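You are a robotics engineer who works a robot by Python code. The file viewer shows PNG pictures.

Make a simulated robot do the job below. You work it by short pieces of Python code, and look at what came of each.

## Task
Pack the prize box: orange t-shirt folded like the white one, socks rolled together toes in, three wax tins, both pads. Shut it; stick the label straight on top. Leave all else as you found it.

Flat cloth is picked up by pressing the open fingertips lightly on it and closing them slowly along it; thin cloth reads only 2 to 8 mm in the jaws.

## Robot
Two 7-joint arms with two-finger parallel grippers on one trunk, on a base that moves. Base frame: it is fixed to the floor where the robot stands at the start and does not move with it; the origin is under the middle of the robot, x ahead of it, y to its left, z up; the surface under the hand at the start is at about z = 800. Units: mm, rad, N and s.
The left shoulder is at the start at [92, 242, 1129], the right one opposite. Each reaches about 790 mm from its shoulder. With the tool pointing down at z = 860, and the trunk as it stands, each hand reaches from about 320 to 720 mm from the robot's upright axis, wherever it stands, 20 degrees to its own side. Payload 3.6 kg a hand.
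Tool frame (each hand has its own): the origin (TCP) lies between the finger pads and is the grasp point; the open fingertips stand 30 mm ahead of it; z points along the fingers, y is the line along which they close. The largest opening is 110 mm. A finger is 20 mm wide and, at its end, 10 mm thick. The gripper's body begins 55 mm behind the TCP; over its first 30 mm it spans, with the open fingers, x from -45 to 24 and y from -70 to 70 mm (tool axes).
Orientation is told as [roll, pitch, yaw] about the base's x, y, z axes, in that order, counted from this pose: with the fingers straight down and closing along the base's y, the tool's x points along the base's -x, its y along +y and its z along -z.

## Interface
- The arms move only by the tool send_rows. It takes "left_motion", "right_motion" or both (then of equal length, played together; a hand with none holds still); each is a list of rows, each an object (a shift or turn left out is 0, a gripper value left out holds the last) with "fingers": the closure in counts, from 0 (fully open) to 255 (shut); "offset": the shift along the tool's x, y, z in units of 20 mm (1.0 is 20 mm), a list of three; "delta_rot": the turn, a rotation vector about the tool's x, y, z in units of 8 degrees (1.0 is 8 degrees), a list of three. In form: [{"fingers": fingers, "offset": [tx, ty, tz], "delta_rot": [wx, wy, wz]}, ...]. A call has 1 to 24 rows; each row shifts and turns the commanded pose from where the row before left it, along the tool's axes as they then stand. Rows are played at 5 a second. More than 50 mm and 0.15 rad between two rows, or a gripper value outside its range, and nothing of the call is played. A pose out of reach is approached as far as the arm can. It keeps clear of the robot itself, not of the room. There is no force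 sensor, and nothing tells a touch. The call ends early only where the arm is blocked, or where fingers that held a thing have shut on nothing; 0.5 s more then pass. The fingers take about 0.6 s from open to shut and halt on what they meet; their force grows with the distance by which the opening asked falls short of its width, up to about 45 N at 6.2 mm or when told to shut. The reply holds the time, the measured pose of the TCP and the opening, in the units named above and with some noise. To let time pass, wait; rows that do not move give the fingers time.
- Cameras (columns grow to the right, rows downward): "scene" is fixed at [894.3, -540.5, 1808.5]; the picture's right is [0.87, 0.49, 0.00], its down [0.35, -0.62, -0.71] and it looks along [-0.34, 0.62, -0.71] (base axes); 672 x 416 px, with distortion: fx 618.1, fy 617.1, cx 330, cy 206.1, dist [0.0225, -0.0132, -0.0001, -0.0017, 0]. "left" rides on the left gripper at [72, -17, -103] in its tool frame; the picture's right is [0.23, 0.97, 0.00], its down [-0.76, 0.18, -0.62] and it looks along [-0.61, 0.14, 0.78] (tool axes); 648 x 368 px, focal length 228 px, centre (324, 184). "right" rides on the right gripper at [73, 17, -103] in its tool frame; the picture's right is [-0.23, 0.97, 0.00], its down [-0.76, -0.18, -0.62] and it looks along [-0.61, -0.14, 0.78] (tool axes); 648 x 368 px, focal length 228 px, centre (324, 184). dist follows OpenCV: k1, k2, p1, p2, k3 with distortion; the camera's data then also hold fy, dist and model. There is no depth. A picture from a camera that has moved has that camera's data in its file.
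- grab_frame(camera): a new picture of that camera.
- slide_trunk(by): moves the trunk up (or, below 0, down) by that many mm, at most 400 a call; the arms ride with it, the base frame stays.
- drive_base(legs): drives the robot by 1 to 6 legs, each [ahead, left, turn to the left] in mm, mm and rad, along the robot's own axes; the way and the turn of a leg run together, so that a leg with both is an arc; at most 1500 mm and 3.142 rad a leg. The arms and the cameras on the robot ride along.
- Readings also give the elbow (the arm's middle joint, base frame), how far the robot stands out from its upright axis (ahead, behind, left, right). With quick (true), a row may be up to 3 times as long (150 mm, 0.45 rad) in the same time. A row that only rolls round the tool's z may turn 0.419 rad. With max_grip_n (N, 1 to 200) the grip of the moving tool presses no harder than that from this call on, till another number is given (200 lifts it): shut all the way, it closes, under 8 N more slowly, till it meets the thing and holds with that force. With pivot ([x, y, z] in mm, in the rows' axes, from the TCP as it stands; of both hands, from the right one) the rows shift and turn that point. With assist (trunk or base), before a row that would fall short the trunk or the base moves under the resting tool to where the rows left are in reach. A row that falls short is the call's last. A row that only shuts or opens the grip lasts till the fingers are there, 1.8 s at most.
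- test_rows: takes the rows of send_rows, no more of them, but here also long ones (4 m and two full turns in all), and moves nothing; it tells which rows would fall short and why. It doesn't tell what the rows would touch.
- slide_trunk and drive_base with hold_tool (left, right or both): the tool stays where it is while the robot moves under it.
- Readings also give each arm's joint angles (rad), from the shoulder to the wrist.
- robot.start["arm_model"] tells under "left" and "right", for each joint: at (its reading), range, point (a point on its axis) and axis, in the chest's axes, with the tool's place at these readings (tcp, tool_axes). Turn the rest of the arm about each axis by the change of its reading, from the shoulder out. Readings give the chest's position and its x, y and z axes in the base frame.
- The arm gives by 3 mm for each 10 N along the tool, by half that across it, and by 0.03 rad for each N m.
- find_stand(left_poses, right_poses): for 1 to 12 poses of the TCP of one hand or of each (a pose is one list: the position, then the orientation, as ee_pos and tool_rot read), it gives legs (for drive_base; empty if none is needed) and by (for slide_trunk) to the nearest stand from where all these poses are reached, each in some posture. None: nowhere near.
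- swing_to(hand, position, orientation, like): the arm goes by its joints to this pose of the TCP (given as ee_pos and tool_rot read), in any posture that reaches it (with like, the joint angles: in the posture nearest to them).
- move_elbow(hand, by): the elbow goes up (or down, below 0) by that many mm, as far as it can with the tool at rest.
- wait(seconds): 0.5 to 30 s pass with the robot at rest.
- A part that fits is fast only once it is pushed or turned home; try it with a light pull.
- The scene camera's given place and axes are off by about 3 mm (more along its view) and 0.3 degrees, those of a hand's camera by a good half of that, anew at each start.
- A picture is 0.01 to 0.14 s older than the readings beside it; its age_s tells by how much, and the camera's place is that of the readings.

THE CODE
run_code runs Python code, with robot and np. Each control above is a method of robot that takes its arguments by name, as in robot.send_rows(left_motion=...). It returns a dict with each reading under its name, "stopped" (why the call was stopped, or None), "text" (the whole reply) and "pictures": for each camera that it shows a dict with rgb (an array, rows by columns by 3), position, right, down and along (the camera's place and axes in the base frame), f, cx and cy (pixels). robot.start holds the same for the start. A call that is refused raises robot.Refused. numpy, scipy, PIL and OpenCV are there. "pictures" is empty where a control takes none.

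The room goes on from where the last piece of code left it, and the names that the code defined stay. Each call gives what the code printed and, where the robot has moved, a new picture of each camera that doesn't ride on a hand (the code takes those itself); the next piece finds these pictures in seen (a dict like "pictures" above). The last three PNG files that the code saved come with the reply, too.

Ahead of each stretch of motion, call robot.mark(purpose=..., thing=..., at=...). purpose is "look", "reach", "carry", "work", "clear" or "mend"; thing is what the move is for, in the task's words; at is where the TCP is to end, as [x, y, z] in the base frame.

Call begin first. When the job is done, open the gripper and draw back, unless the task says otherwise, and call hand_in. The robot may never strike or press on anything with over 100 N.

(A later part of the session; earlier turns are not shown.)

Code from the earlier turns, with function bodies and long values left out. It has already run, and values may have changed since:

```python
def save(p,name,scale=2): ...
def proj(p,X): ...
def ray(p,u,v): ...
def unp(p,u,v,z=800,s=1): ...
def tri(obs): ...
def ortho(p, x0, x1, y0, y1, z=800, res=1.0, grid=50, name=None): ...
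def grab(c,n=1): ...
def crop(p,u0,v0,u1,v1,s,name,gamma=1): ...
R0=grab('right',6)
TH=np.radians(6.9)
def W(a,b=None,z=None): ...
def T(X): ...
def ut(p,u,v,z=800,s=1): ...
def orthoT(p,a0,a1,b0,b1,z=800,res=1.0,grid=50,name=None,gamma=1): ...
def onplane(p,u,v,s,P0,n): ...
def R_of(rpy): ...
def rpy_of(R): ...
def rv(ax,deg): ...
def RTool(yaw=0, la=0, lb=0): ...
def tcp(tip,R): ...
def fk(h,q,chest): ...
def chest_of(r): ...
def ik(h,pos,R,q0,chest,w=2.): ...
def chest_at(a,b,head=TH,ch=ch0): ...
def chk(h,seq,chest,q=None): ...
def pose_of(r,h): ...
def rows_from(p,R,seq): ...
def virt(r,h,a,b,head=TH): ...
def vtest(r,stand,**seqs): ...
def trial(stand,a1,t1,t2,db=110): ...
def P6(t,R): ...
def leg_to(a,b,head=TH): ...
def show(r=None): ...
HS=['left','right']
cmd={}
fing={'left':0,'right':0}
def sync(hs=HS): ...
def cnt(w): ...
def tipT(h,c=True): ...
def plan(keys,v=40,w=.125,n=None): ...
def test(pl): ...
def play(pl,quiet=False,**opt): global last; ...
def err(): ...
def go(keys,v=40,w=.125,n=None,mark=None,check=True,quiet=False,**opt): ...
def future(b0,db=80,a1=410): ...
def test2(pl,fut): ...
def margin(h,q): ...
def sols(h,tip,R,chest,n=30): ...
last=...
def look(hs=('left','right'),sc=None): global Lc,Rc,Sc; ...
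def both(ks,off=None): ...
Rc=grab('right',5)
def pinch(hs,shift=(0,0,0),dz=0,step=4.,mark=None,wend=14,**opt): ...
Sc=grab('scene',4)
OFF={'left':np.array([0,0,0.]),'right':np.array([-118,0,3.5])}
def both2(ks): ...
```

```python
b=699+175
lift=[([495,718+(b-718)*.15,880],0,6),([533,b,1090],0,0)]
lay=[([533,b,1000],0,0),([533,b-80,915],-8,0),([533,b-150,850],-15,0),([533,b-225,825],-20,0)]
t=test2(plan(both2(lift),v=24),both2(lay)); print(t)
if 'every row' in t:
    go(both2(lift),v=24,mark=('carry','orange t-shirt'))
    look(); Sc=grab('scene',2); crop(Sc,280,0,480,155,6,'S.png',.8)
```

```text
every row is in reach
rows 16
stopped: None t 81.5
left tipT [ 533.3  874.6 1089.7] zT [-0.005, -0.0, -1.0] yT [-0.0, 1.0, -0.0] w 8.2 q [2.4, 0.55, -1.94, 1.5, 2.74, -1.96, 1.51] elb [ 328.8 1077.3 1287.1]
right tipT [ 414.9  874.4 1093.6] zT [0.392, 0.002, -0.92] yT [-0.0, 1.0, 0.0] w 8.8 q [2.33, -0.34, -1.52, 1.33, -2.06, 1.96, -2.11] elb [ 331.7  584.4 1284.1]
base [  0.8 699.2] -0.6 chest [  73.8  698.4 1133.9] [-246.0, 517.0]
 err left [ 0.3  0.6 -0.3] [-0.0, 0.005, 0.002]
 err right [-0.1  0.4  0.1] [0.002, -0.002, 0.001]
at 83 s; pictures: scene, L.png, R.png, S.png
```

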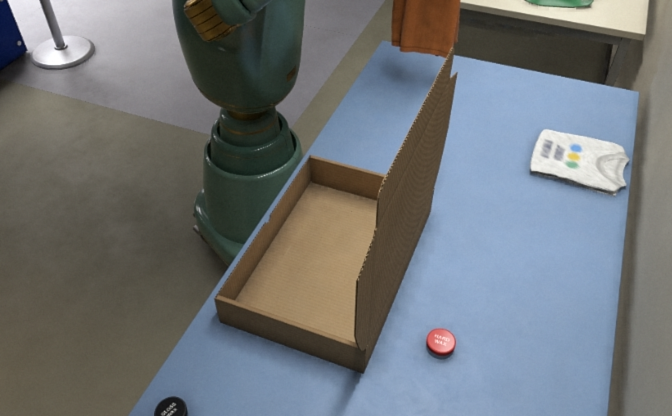

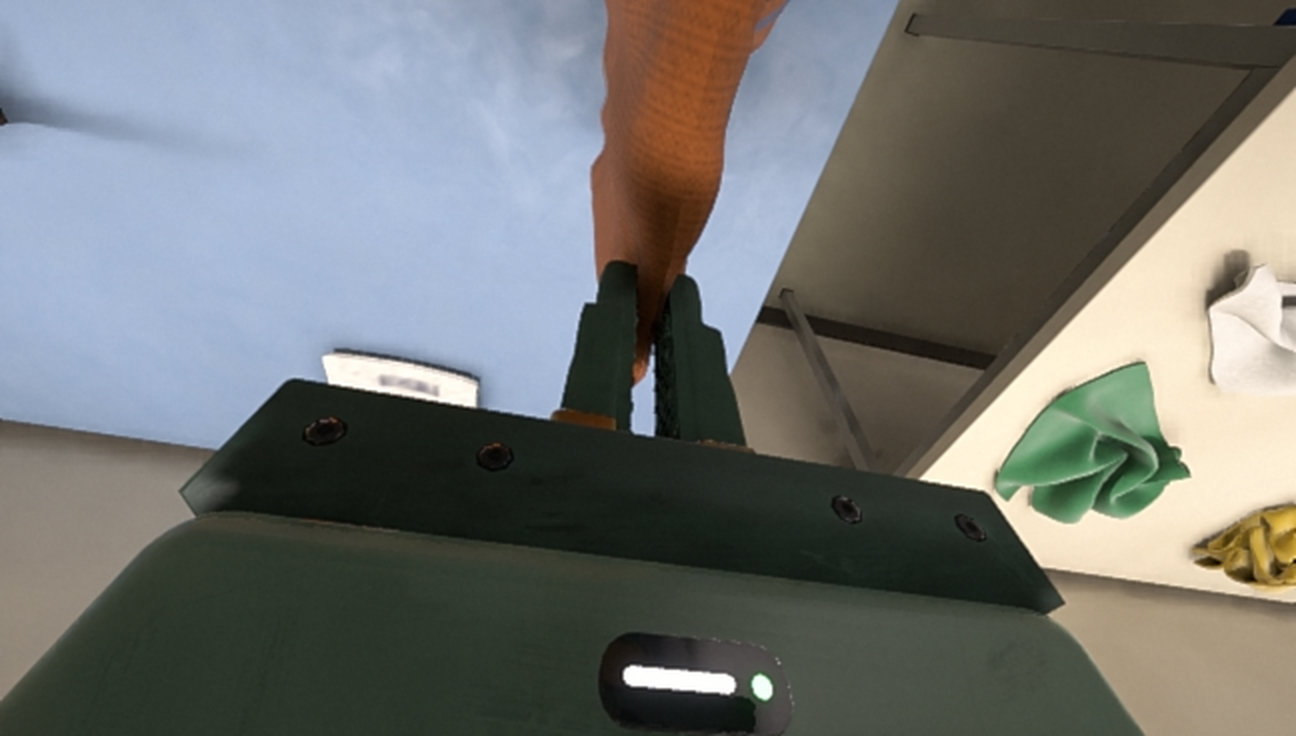

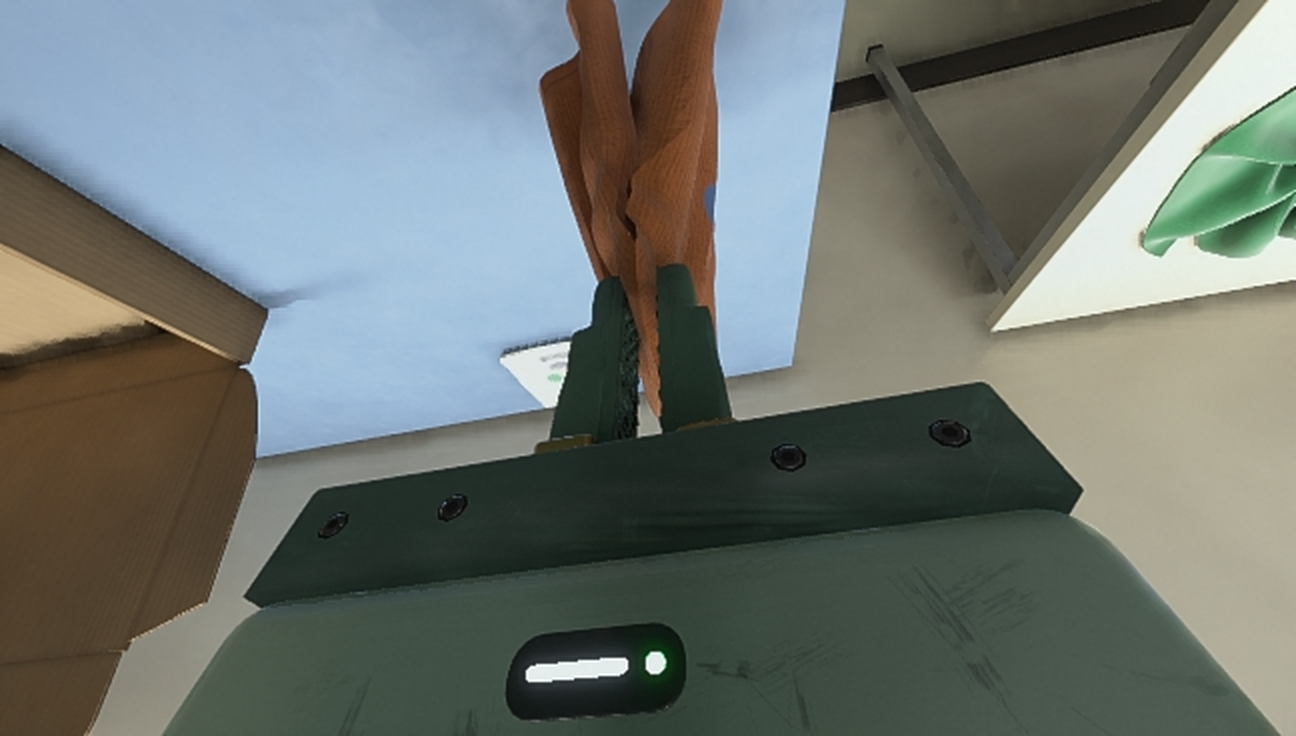

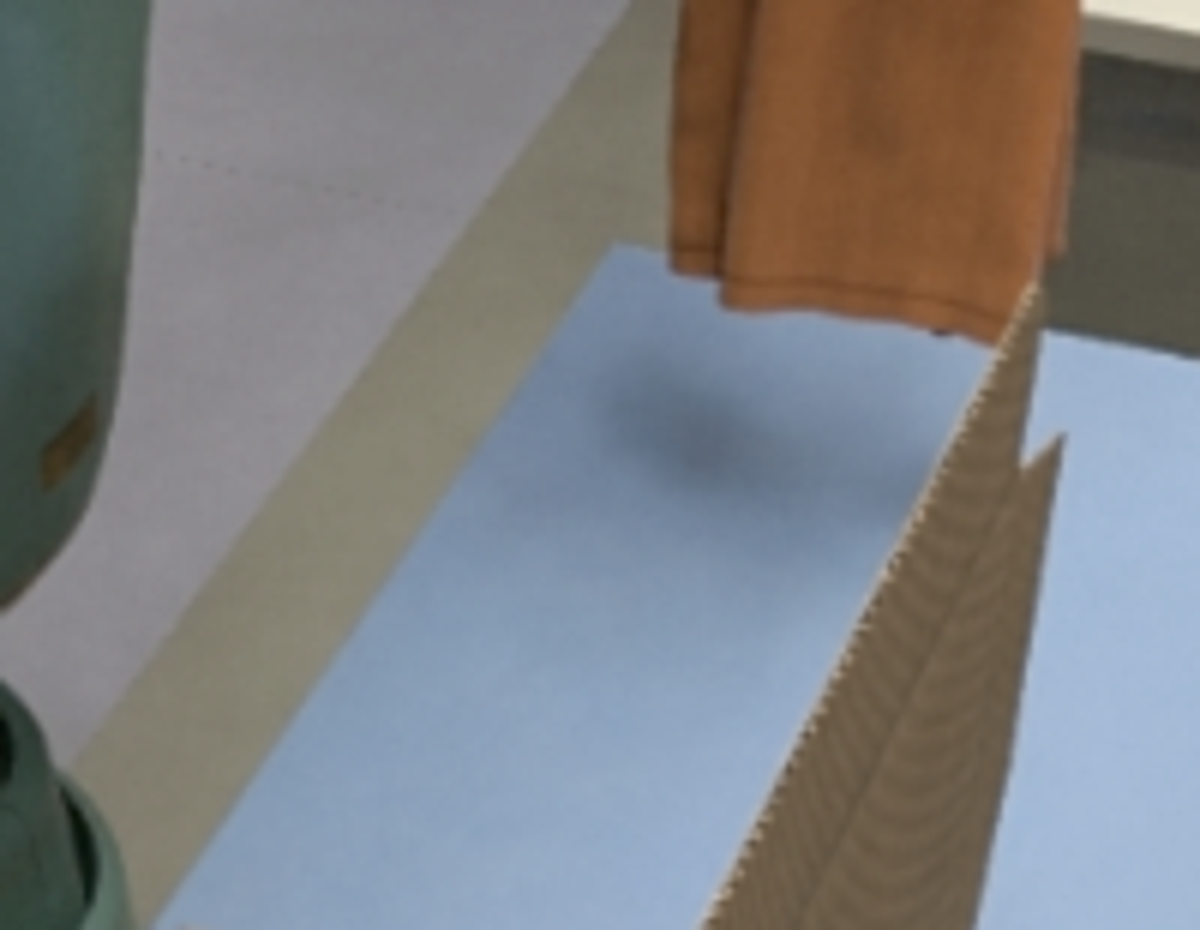

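```python
zz=[T(onplane(Sc,280+800/6,312/6,1,W(0,b_,0),W(0,1,0))) for b_ in (830,850,874)]; print(zz)
print(T(tri([(Sc,280+722/6,303/6,1),(Rc,541,82,2)])[0]),tri([(Sc,280+722/6,303/6,1),(Rc,541,82,2)])[1])
def drive(a,b,head=TH,mark=None,**kw):
    global last
    old=last; x0,y0,h0=old['robot x, y, heading']
    if mark: robot.mark(purpose=mark[0],thing=mark[1],at=[round(float(x),1) for x in mark[2]])
    last=robot.drive_base(legs=[leg_to(a,b,head)],**kw)
    sync(); show()
if zz[1][2]>880:
    drive(1,125,mark=('carry','orange t-shirt',tcp([533,300,1090],RTool(0))))
    look(); Sc=grab('scene',2); save(Sc,'S.png')
```

```text
[array([465.8, 830. , 903.7]), array([461. , 850. , 891.4]), array([455.1, 874. , 876.7])]
[434.4 822.1 907. ] [1.4 3.8]
stopped: None t 86.3
left tipT [ 532.9  316.4 1089.5] zT [-0.005, -0.0, -1.0] yT [-0.01, 1.0, 0.0] w 8.2 q [2.4, 0.55, -1.94, 1.5, 2.74, -1.96, 1.51] elb [ 326.4  516.6 1286.9]
right tipT [ 415.1  315.2 1094. ] zT [0.392, 0.005, -0.92] yT [-0.01, 1.0, 0.0] w 8.8 q [2.33, -0.34, -1.52, 1.33, -2.06, 1.95, -2.11] elb [ 334.2   24.1 1284. ]
base [  1.6 134.1] 0.03 chest [  74.8  136.5 1133.8] [-247.0, 516.0]
at 88 s; pictures: scene, L.png, R.png, S.png
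```

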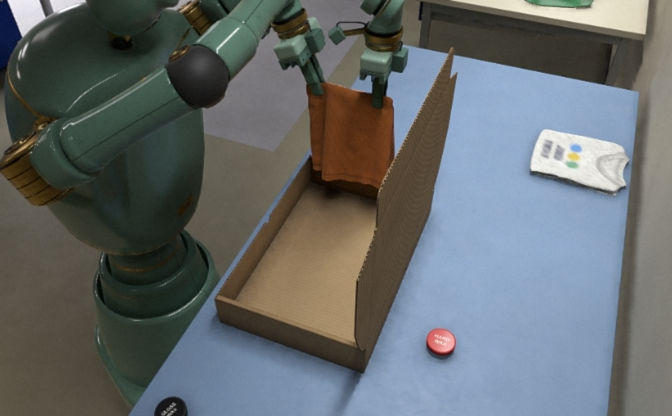

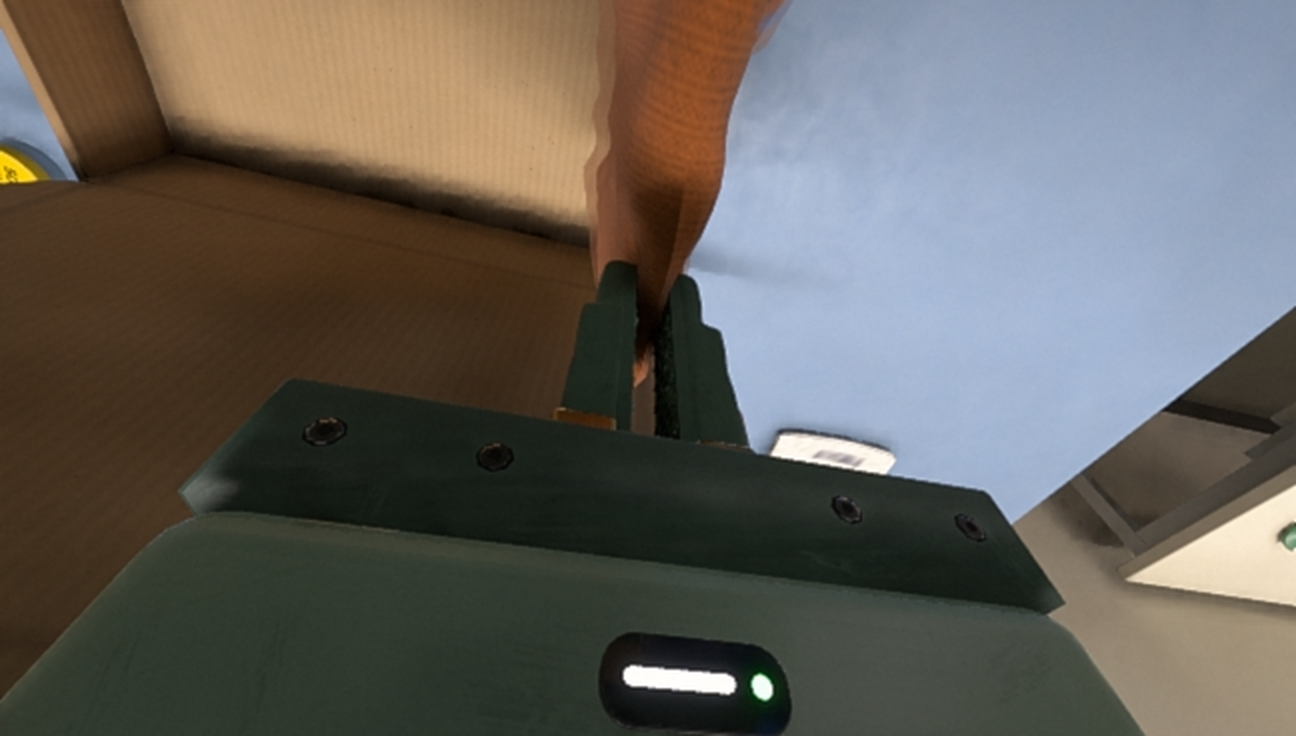

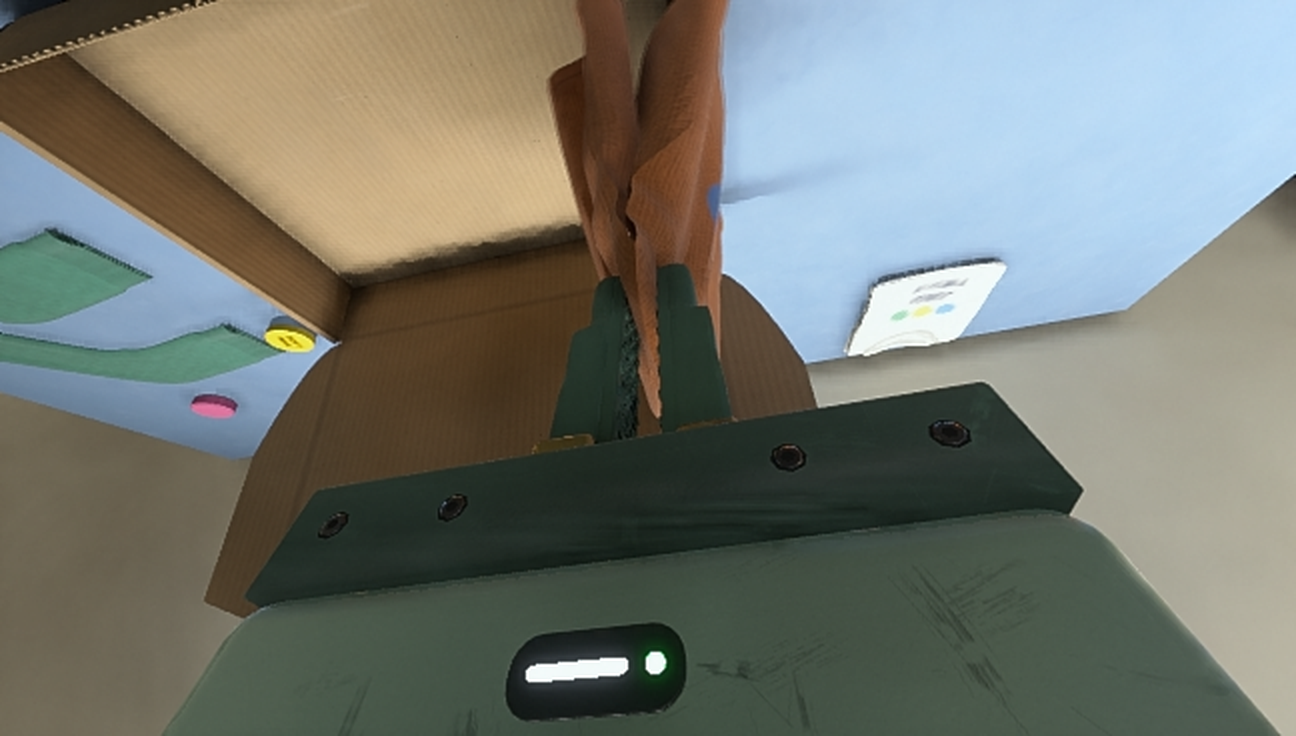

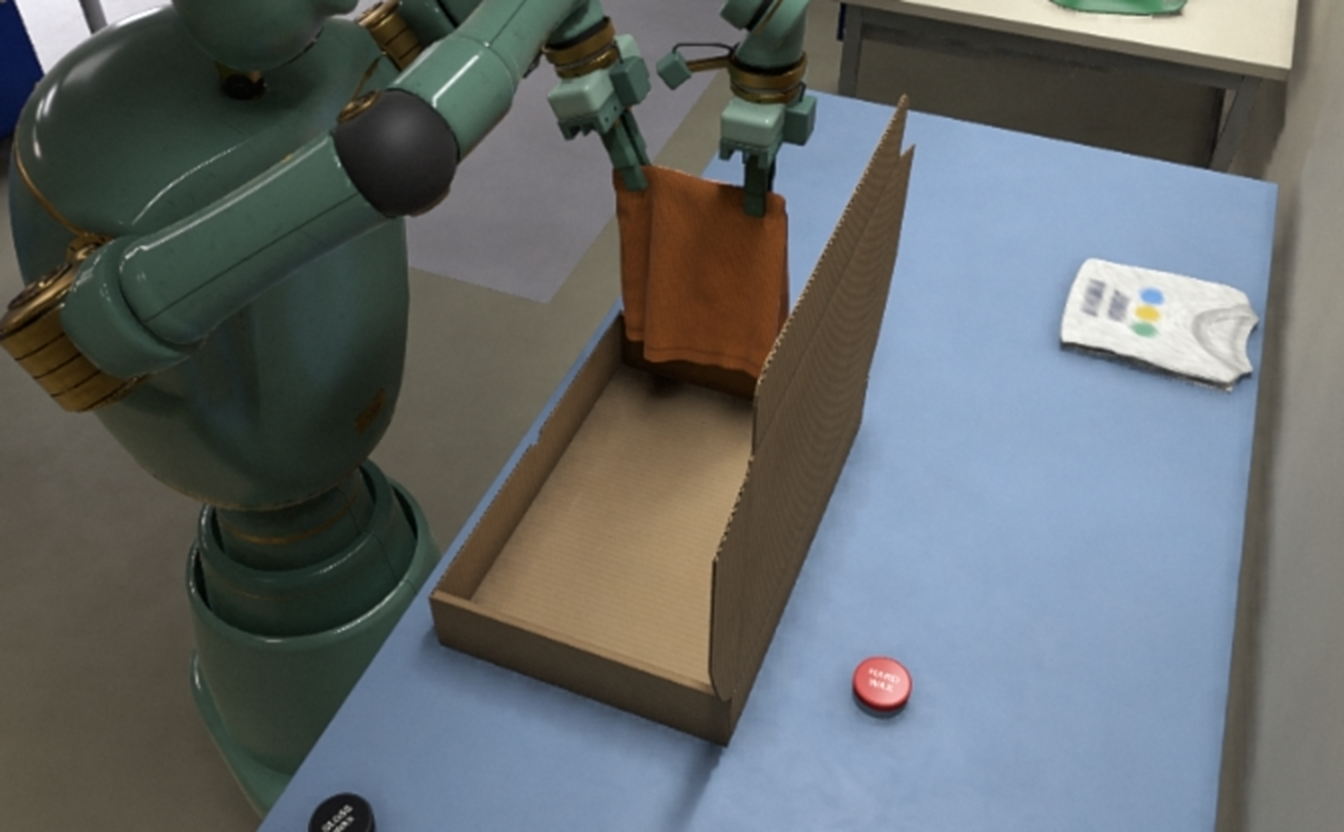

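```python
Lc=grab('left',1); Rc=grab('right',1); Sc=grab('scene',1); R3=grab('right',4); L3=grab('left',3)
orthoT(R3,300,1100,-720,100,z=803,res=.8,name='a.png')
save(Rc,'R.png'); crop(Sc,290,60,420,220,6,'S.png',.6)
```

```text
at 90 s; pictures: a.png, R.png, S.png
```

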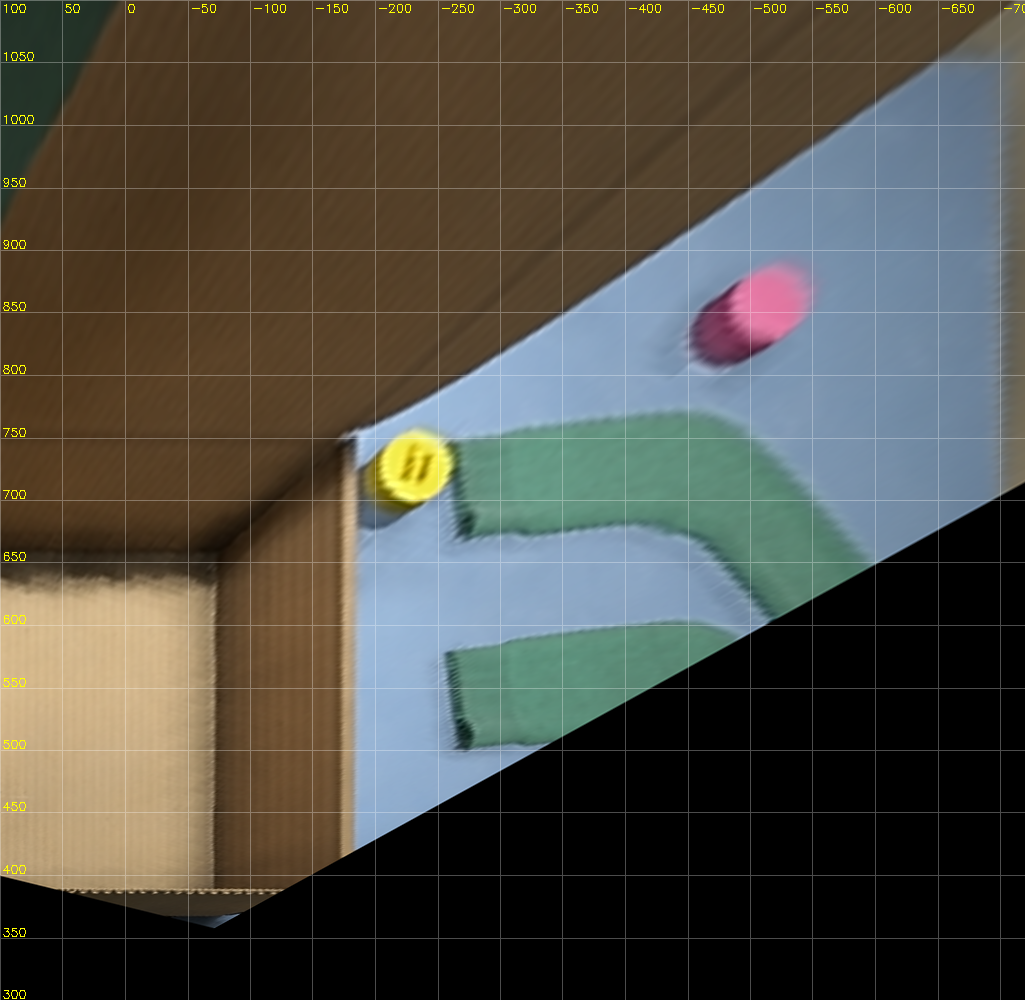

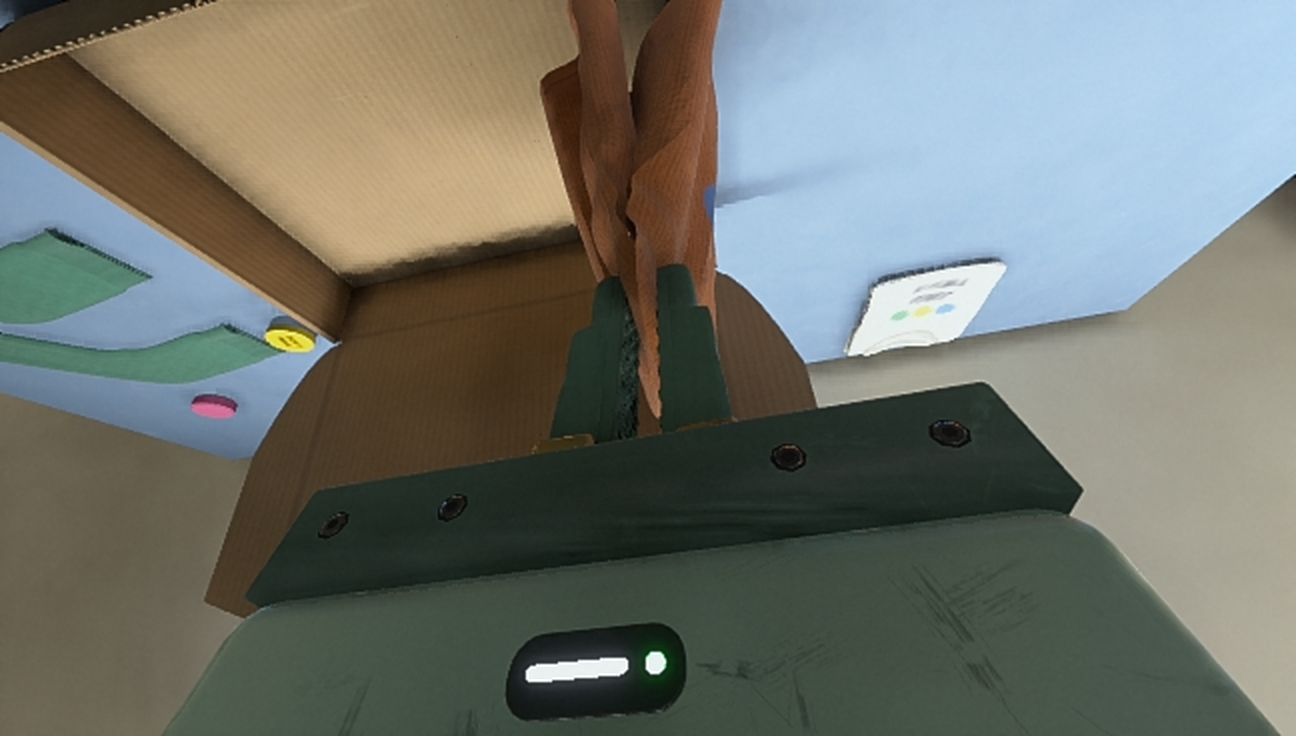

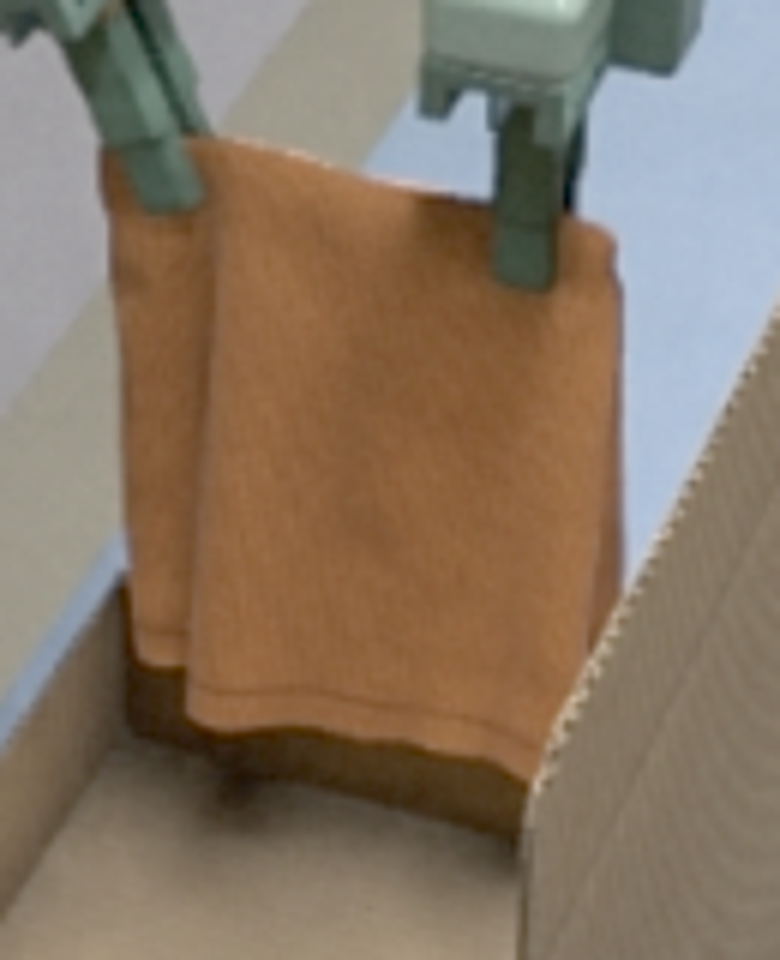

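```python
def both3(ks):
    return {'left':[(np.array(k[0],float),RTool(0,k[2],k[1])) for k in ks],'right':[(np.array(k[0],float)+[-120,0,3.5],RTool(0,k[3],k[1])) for k in ks]}
lay=[([535,298,1066],0,2,-18),([535,300,1035],0,4,-15),([535,322,1003],0,5,-14),([535,304,984],0,5,-14),([535,258,955],-4,5,-14),([535,195,897],-10,4,-15),([535,140,851],-15,3,-15),([535,92,826],-18,1,-16)]
pl=plan(both3(lay),v=20); print(len(pl['left']),test(pl))
```

```text
22 every row is in reach
at 90 s; pictures: scene
```

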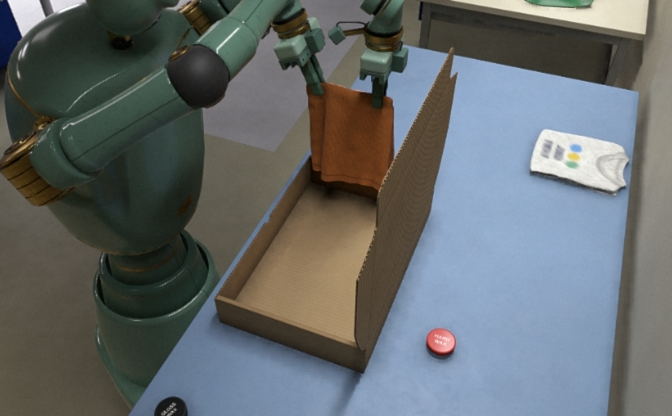

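```python
def boxpts(lo,hi,d=8):
    g=[np.linspace(l,h,max(2,int(np.ceil((h-l)/d))+1)) for l,h in zip(lo,hi)]
    X=np.stack(np.meshgrid(*g,indexing='ij'),-1).reshape(-1,3)
    m=np.any(np.isclose(X,lo)|np.isclose(X,hi),axis=1); return X[m]
def grip_pts(h,w):
    s=-17 if h=='left' else 17
    F=[boxpts([-10,w/2,0],[10,w/2+10,30],5),boxpts([-10,-w/2-10,0],[10,-w/2,30],5),boxpts([-10,w/2,-55],[10,w/2+16,5],6),boxpts([-10,-w/2-16,-55],[10,-w/2,5],6)]
    B=[boxpts([-24,-70,-115],[24,70,-55]),boxpts([-45,-22,-105],[-24,22,-55]),boxpts([-42,-42,-210],[42,42,-115],14),boxpts([58,s-15,-122],[92,s+15,-92])]
    return np.vstack(F),np.vstack(B)
OBS={'front':([364,-85,800],[368,355,874]),'back':([655,-85,800],[660,355,874]),'rwall':([364,-85,800],[660,-73,874]),'lwall':([364,343,800],[660,355,874]),'lid':([650,-145,874],[660,420,1235])}
def sdf(X,lo,hi):
    q=np.maximum(np.array(lo)-X,X-np.array(hi)); return np.linalg.norm(np.maximum(q,0),axis=1)+np.minimum(q.max(1),0)
def clear(pl,obs=None):
    obs=obs or OBS
    for h,s in pl.items():
        res={}
        for i,(p,R,f) in enumerate(s):
            F,B=grip_pts(h,110*(1-f/255))
            for nm,X in (('fing',F),('body',B)):
                Y=T(p+X@R.T)
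                for k,(lo,hi) in list(obs.items())+[('table',([312,-700,700],[1073,1027,800]))]:
                    d=sdf(Y,lo,hi).min()
                    if d<res.get((nm,k),(1e9,))[0]: res[(nm,k)]=(d,i)
        print(' clear',h,{k[0]+'-'+k[1]:(round(v[0]),v[1]) for k,v in res.items() if v[0]<25})
lay=[([540,298,1066],0,2,-18),([542,300,1035],0,4,-15),([542,322,1003],0,5,-14),([542,304,984],0,5,-14),([542,258,955],-4,5,-14),([542,195,897],-10,4,-15),([542,140,853],-14,3,-15),([542,94,830],-16,0,-15)]
pl=plan(both3(lay),v=20); clear(pl)
if go(both3(lay),v=20,mark=('carry','orange t-shirt')):
    look(); Sc=grab('scene',2); crop(Sc,210,130,420,360,4,'S.png',.7)
```

```text
clear left {}
 clear right {'body-front': (16, 21)}
rows 22
stopped: None t 94.6
left tipT [542.   93.4 830.8] zT [0.001, 0.274, -0.962] yT [0.0, 0.96, 0.27] w 8.2 q [1.77, -0.28, -1.97, 0.84, 2.3, -1.84, 1.68] elb [ 385.7  264.4 1119.1]
right tipT [421.8  93.3 833.6] zT [0.257, 0.263, -0.93] yT [0.01, 0.96, 0.27] w 8.5 q [1.68, 0.56, -1.82, 2.22, -2.52, 1.37, -1.7] elb [ 370.8 -247.3 1098.9]
base [  1.7 134.1] 0.03 chest [  74.1  135.5 1134.8] [-247.0, 516.0]
 err left [ 0.  -0.6  0.8] [-0.001, -0.001, -0.001]
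 err right [-0.2 -0.7  0.1] [-0.002, 0.004, -0.004]
at 95 s; pictures: scene, L.png, R.png, S.png
```

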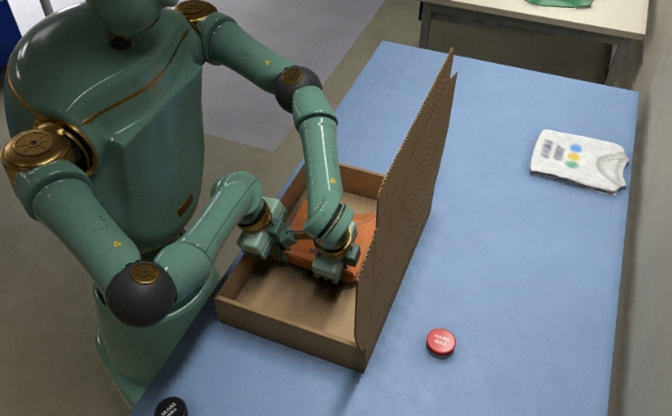

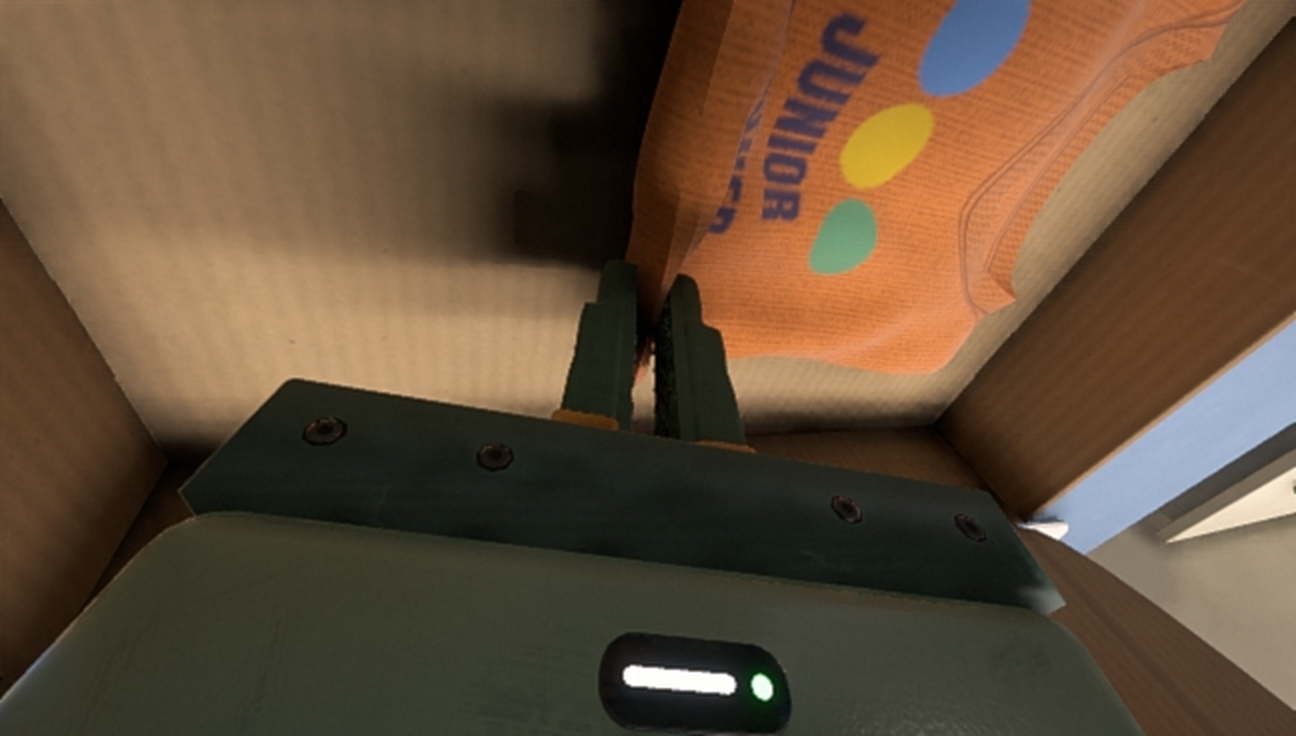

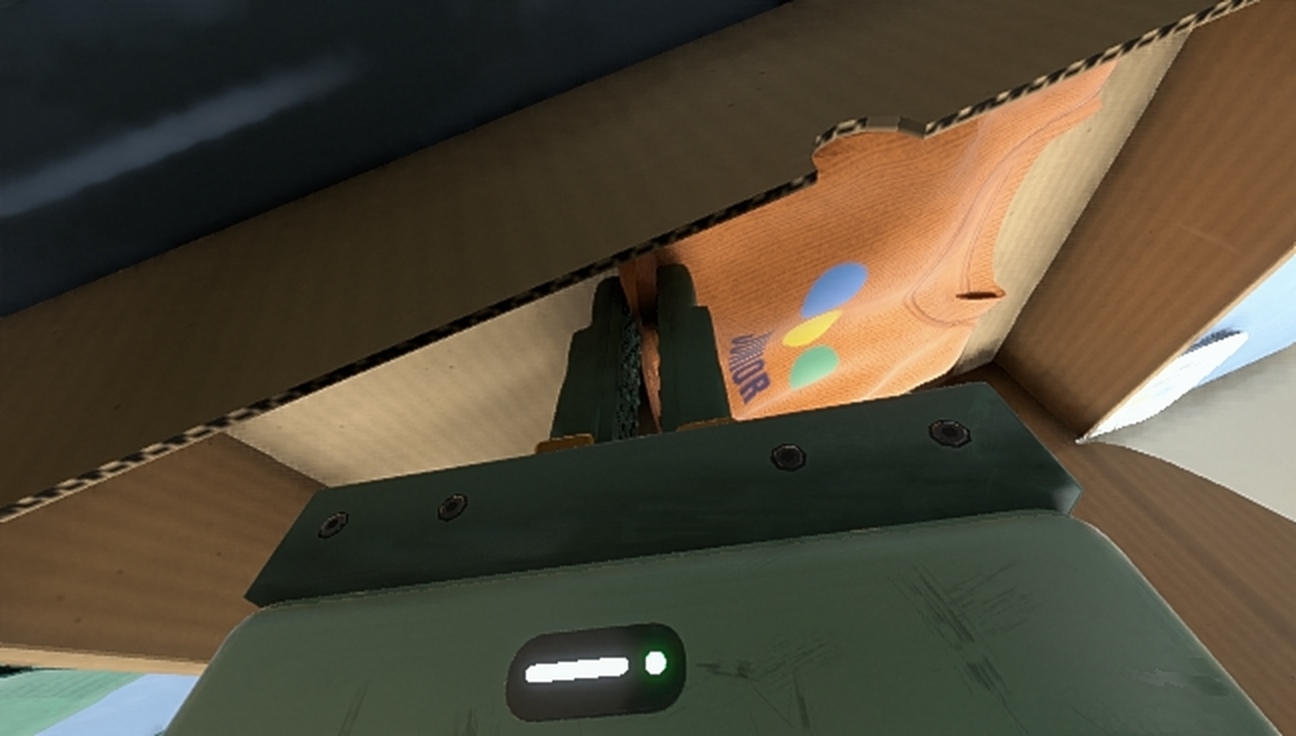

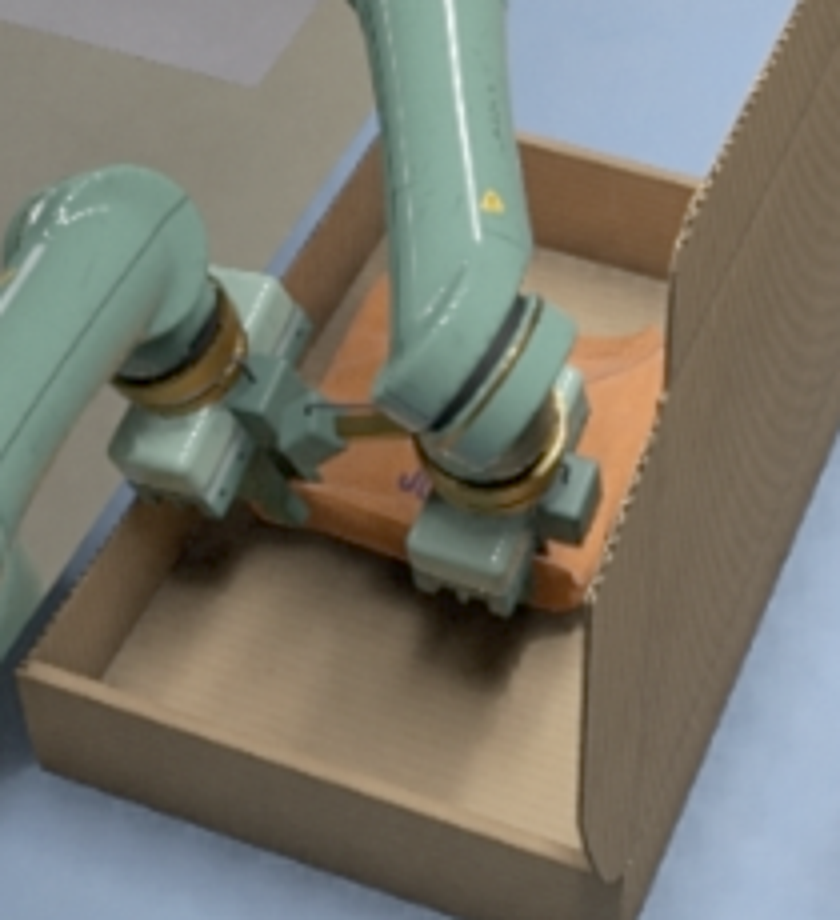

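```python
keys={'left':[([542,92,833],None,34),([540,88,875],RTool(0,0,-13),44),([520,160,945],RTool(0,0,-4),50),([490,270,975],RTool(0,-5,0),50)],
      'right':[([421,92,837],None,34),([414,84,878],RTool(0,-15,-13),44),([415,30,945],RTool(0,-15,-4),50),([440,-40,985],RTool(0,-15,0),50)]}
pl=plan(keys,v=[5,20,35,40]); clear(pl)
if go(keys,v=[5,20,35,40],mark=('clear','orange t-shirt')):
    look(); Sc=grab('scene',4); orthoT(Lc,340,680,0,400,z=825,res=.4,name='a.png')
```

```text
clear left {}
 clear right {'body-front': (17, 0)}
rows 11
stopped: None t 97.7
left tipT [490.4 268.6 975.4] zT [0.086, 0.002, -0.996] yT [0.0, 1.0, 0.0] w 51.0 q [2.12, 0.6, -1.8, 1.9, 2.28, -1.73, 1.78] elb [ 351.2  530.8 1219. ]
right tipT [440.1 -41.6 984.3] zT [0.26, 0.009, -0.966] yT [-0.0, 1.0, 0.01] w 49.6 q [2.18, 0.85, -1.78, 2.29, -2.09, 1.72, -2.24] elb [ 304.7 -321.8 1216. ]
base [  1.6 134.1] 0.03 chest [  74.4  135.3 1134.7] [-247.0, 516.0]
 err left [ 0.4 -1.4  0.4] [0.002, 0.001, -0.003]
 err right [ 0.1 -1.6 -0.7] [0.009, -0.001, 0.001]
at 98 s; pictures: scene, L.png, R.png, a.png
```

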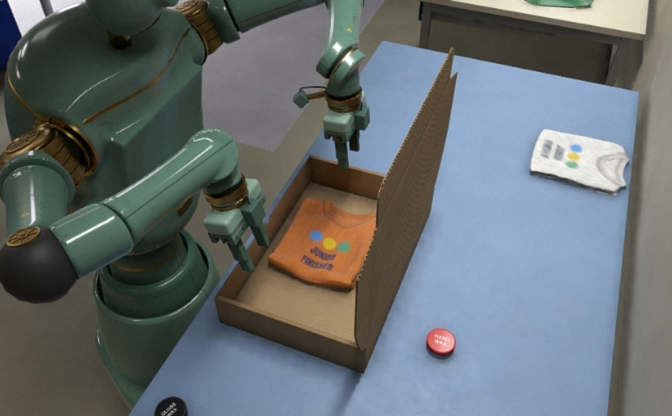

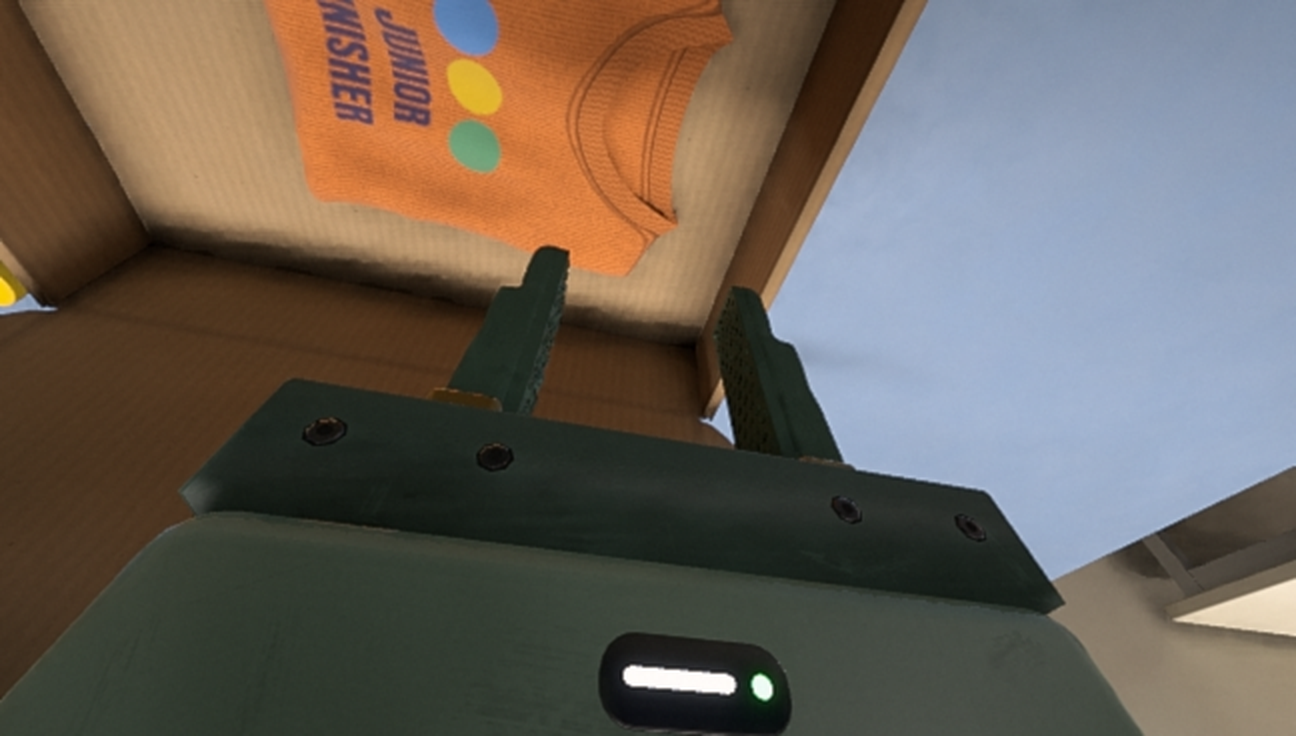

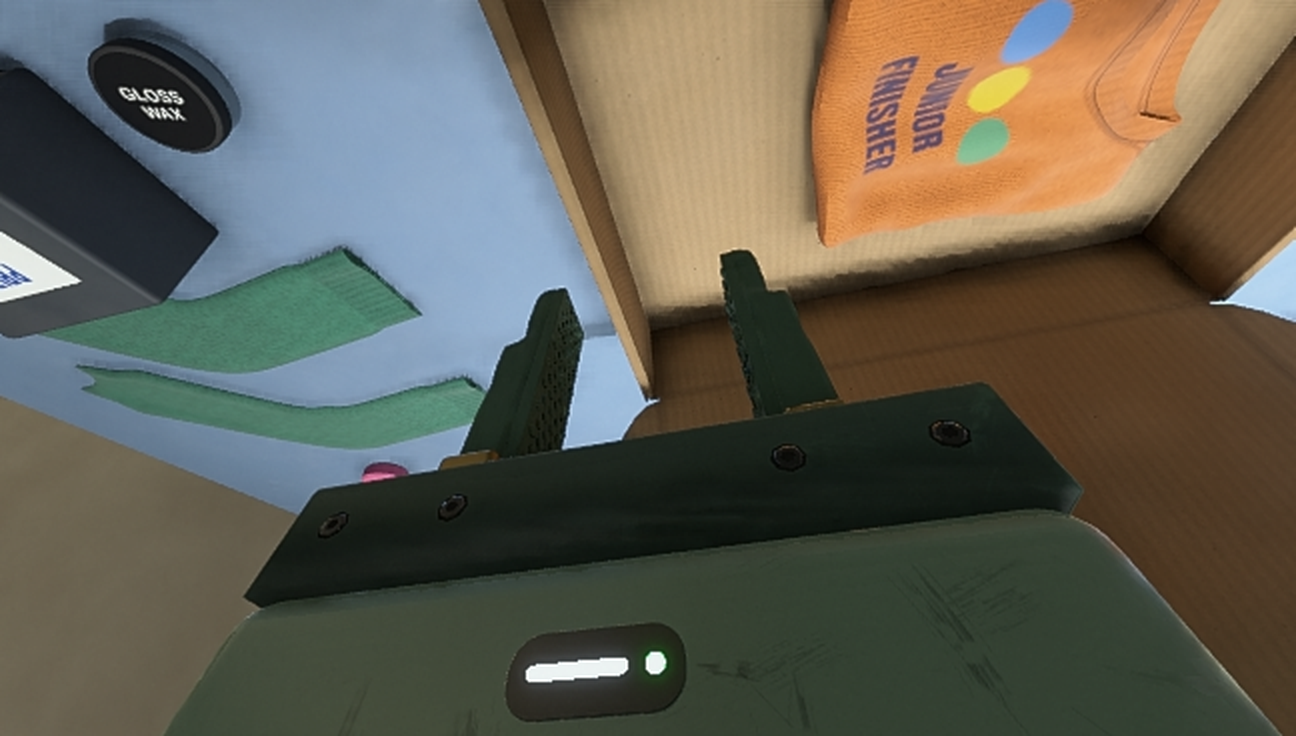

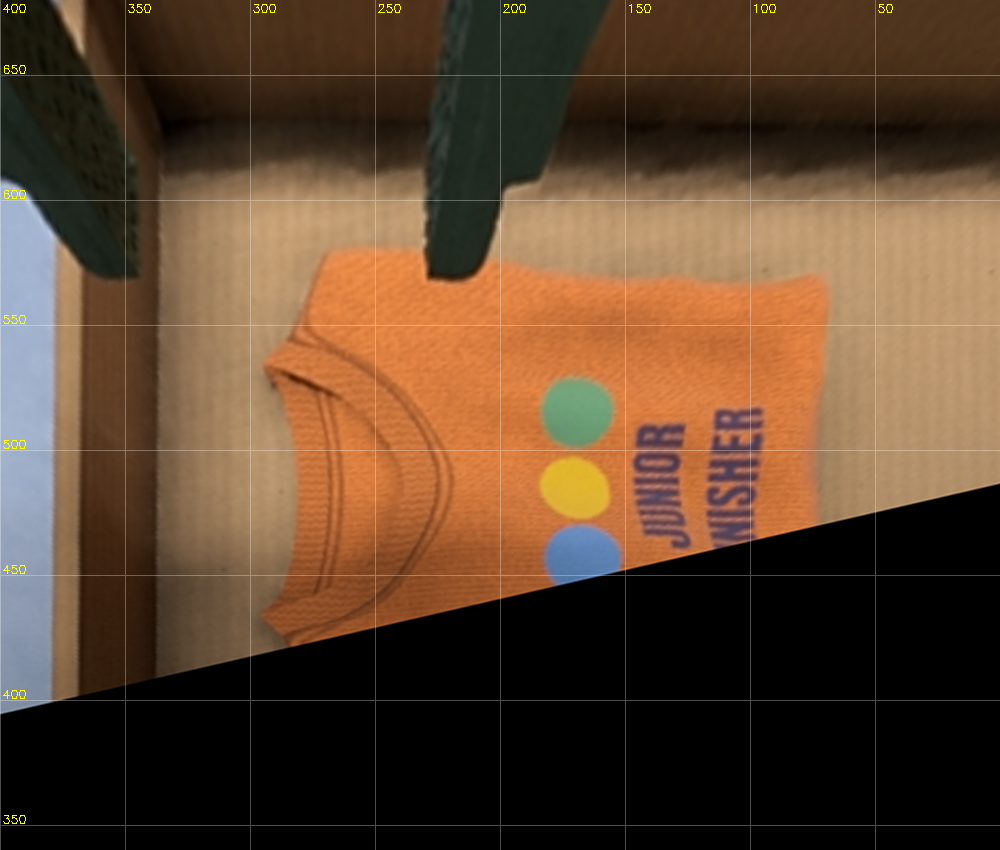

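```python
R4=grab('right',5); L4=grab('left',3)
orthoT(R4,300,1000,-720,-60,z=803,res=.65,name='a.png',gamma=.8)
orthoT(R0,300,800,-720,-60,z=803,res=.65,name='b.png',gamma=.8)
crop(Sc,250,170,400,310,7,'c.png',.8)
print('disp back-left bottom',ut(R4,218,232,802,2),'front-left bottom',ut(R4,22,70,802,2),ut(R0,315,304,802,2))
print('top back-left',tri([(R4,163,303,2),(R0,30+742/5,110+555/5,1)]))
```

```text
disp back-left bottom [ 468.6 -348.2  802. ] front-left bottom [ 362.8 -349.7  802. ] [ 361.9 -346.4  802. ]
top back-left (array([ 532.7, -337.7,  832.4]), array([3.2, 2.5]))
at 98 s; pictures: a.png, b.png, c.png
```

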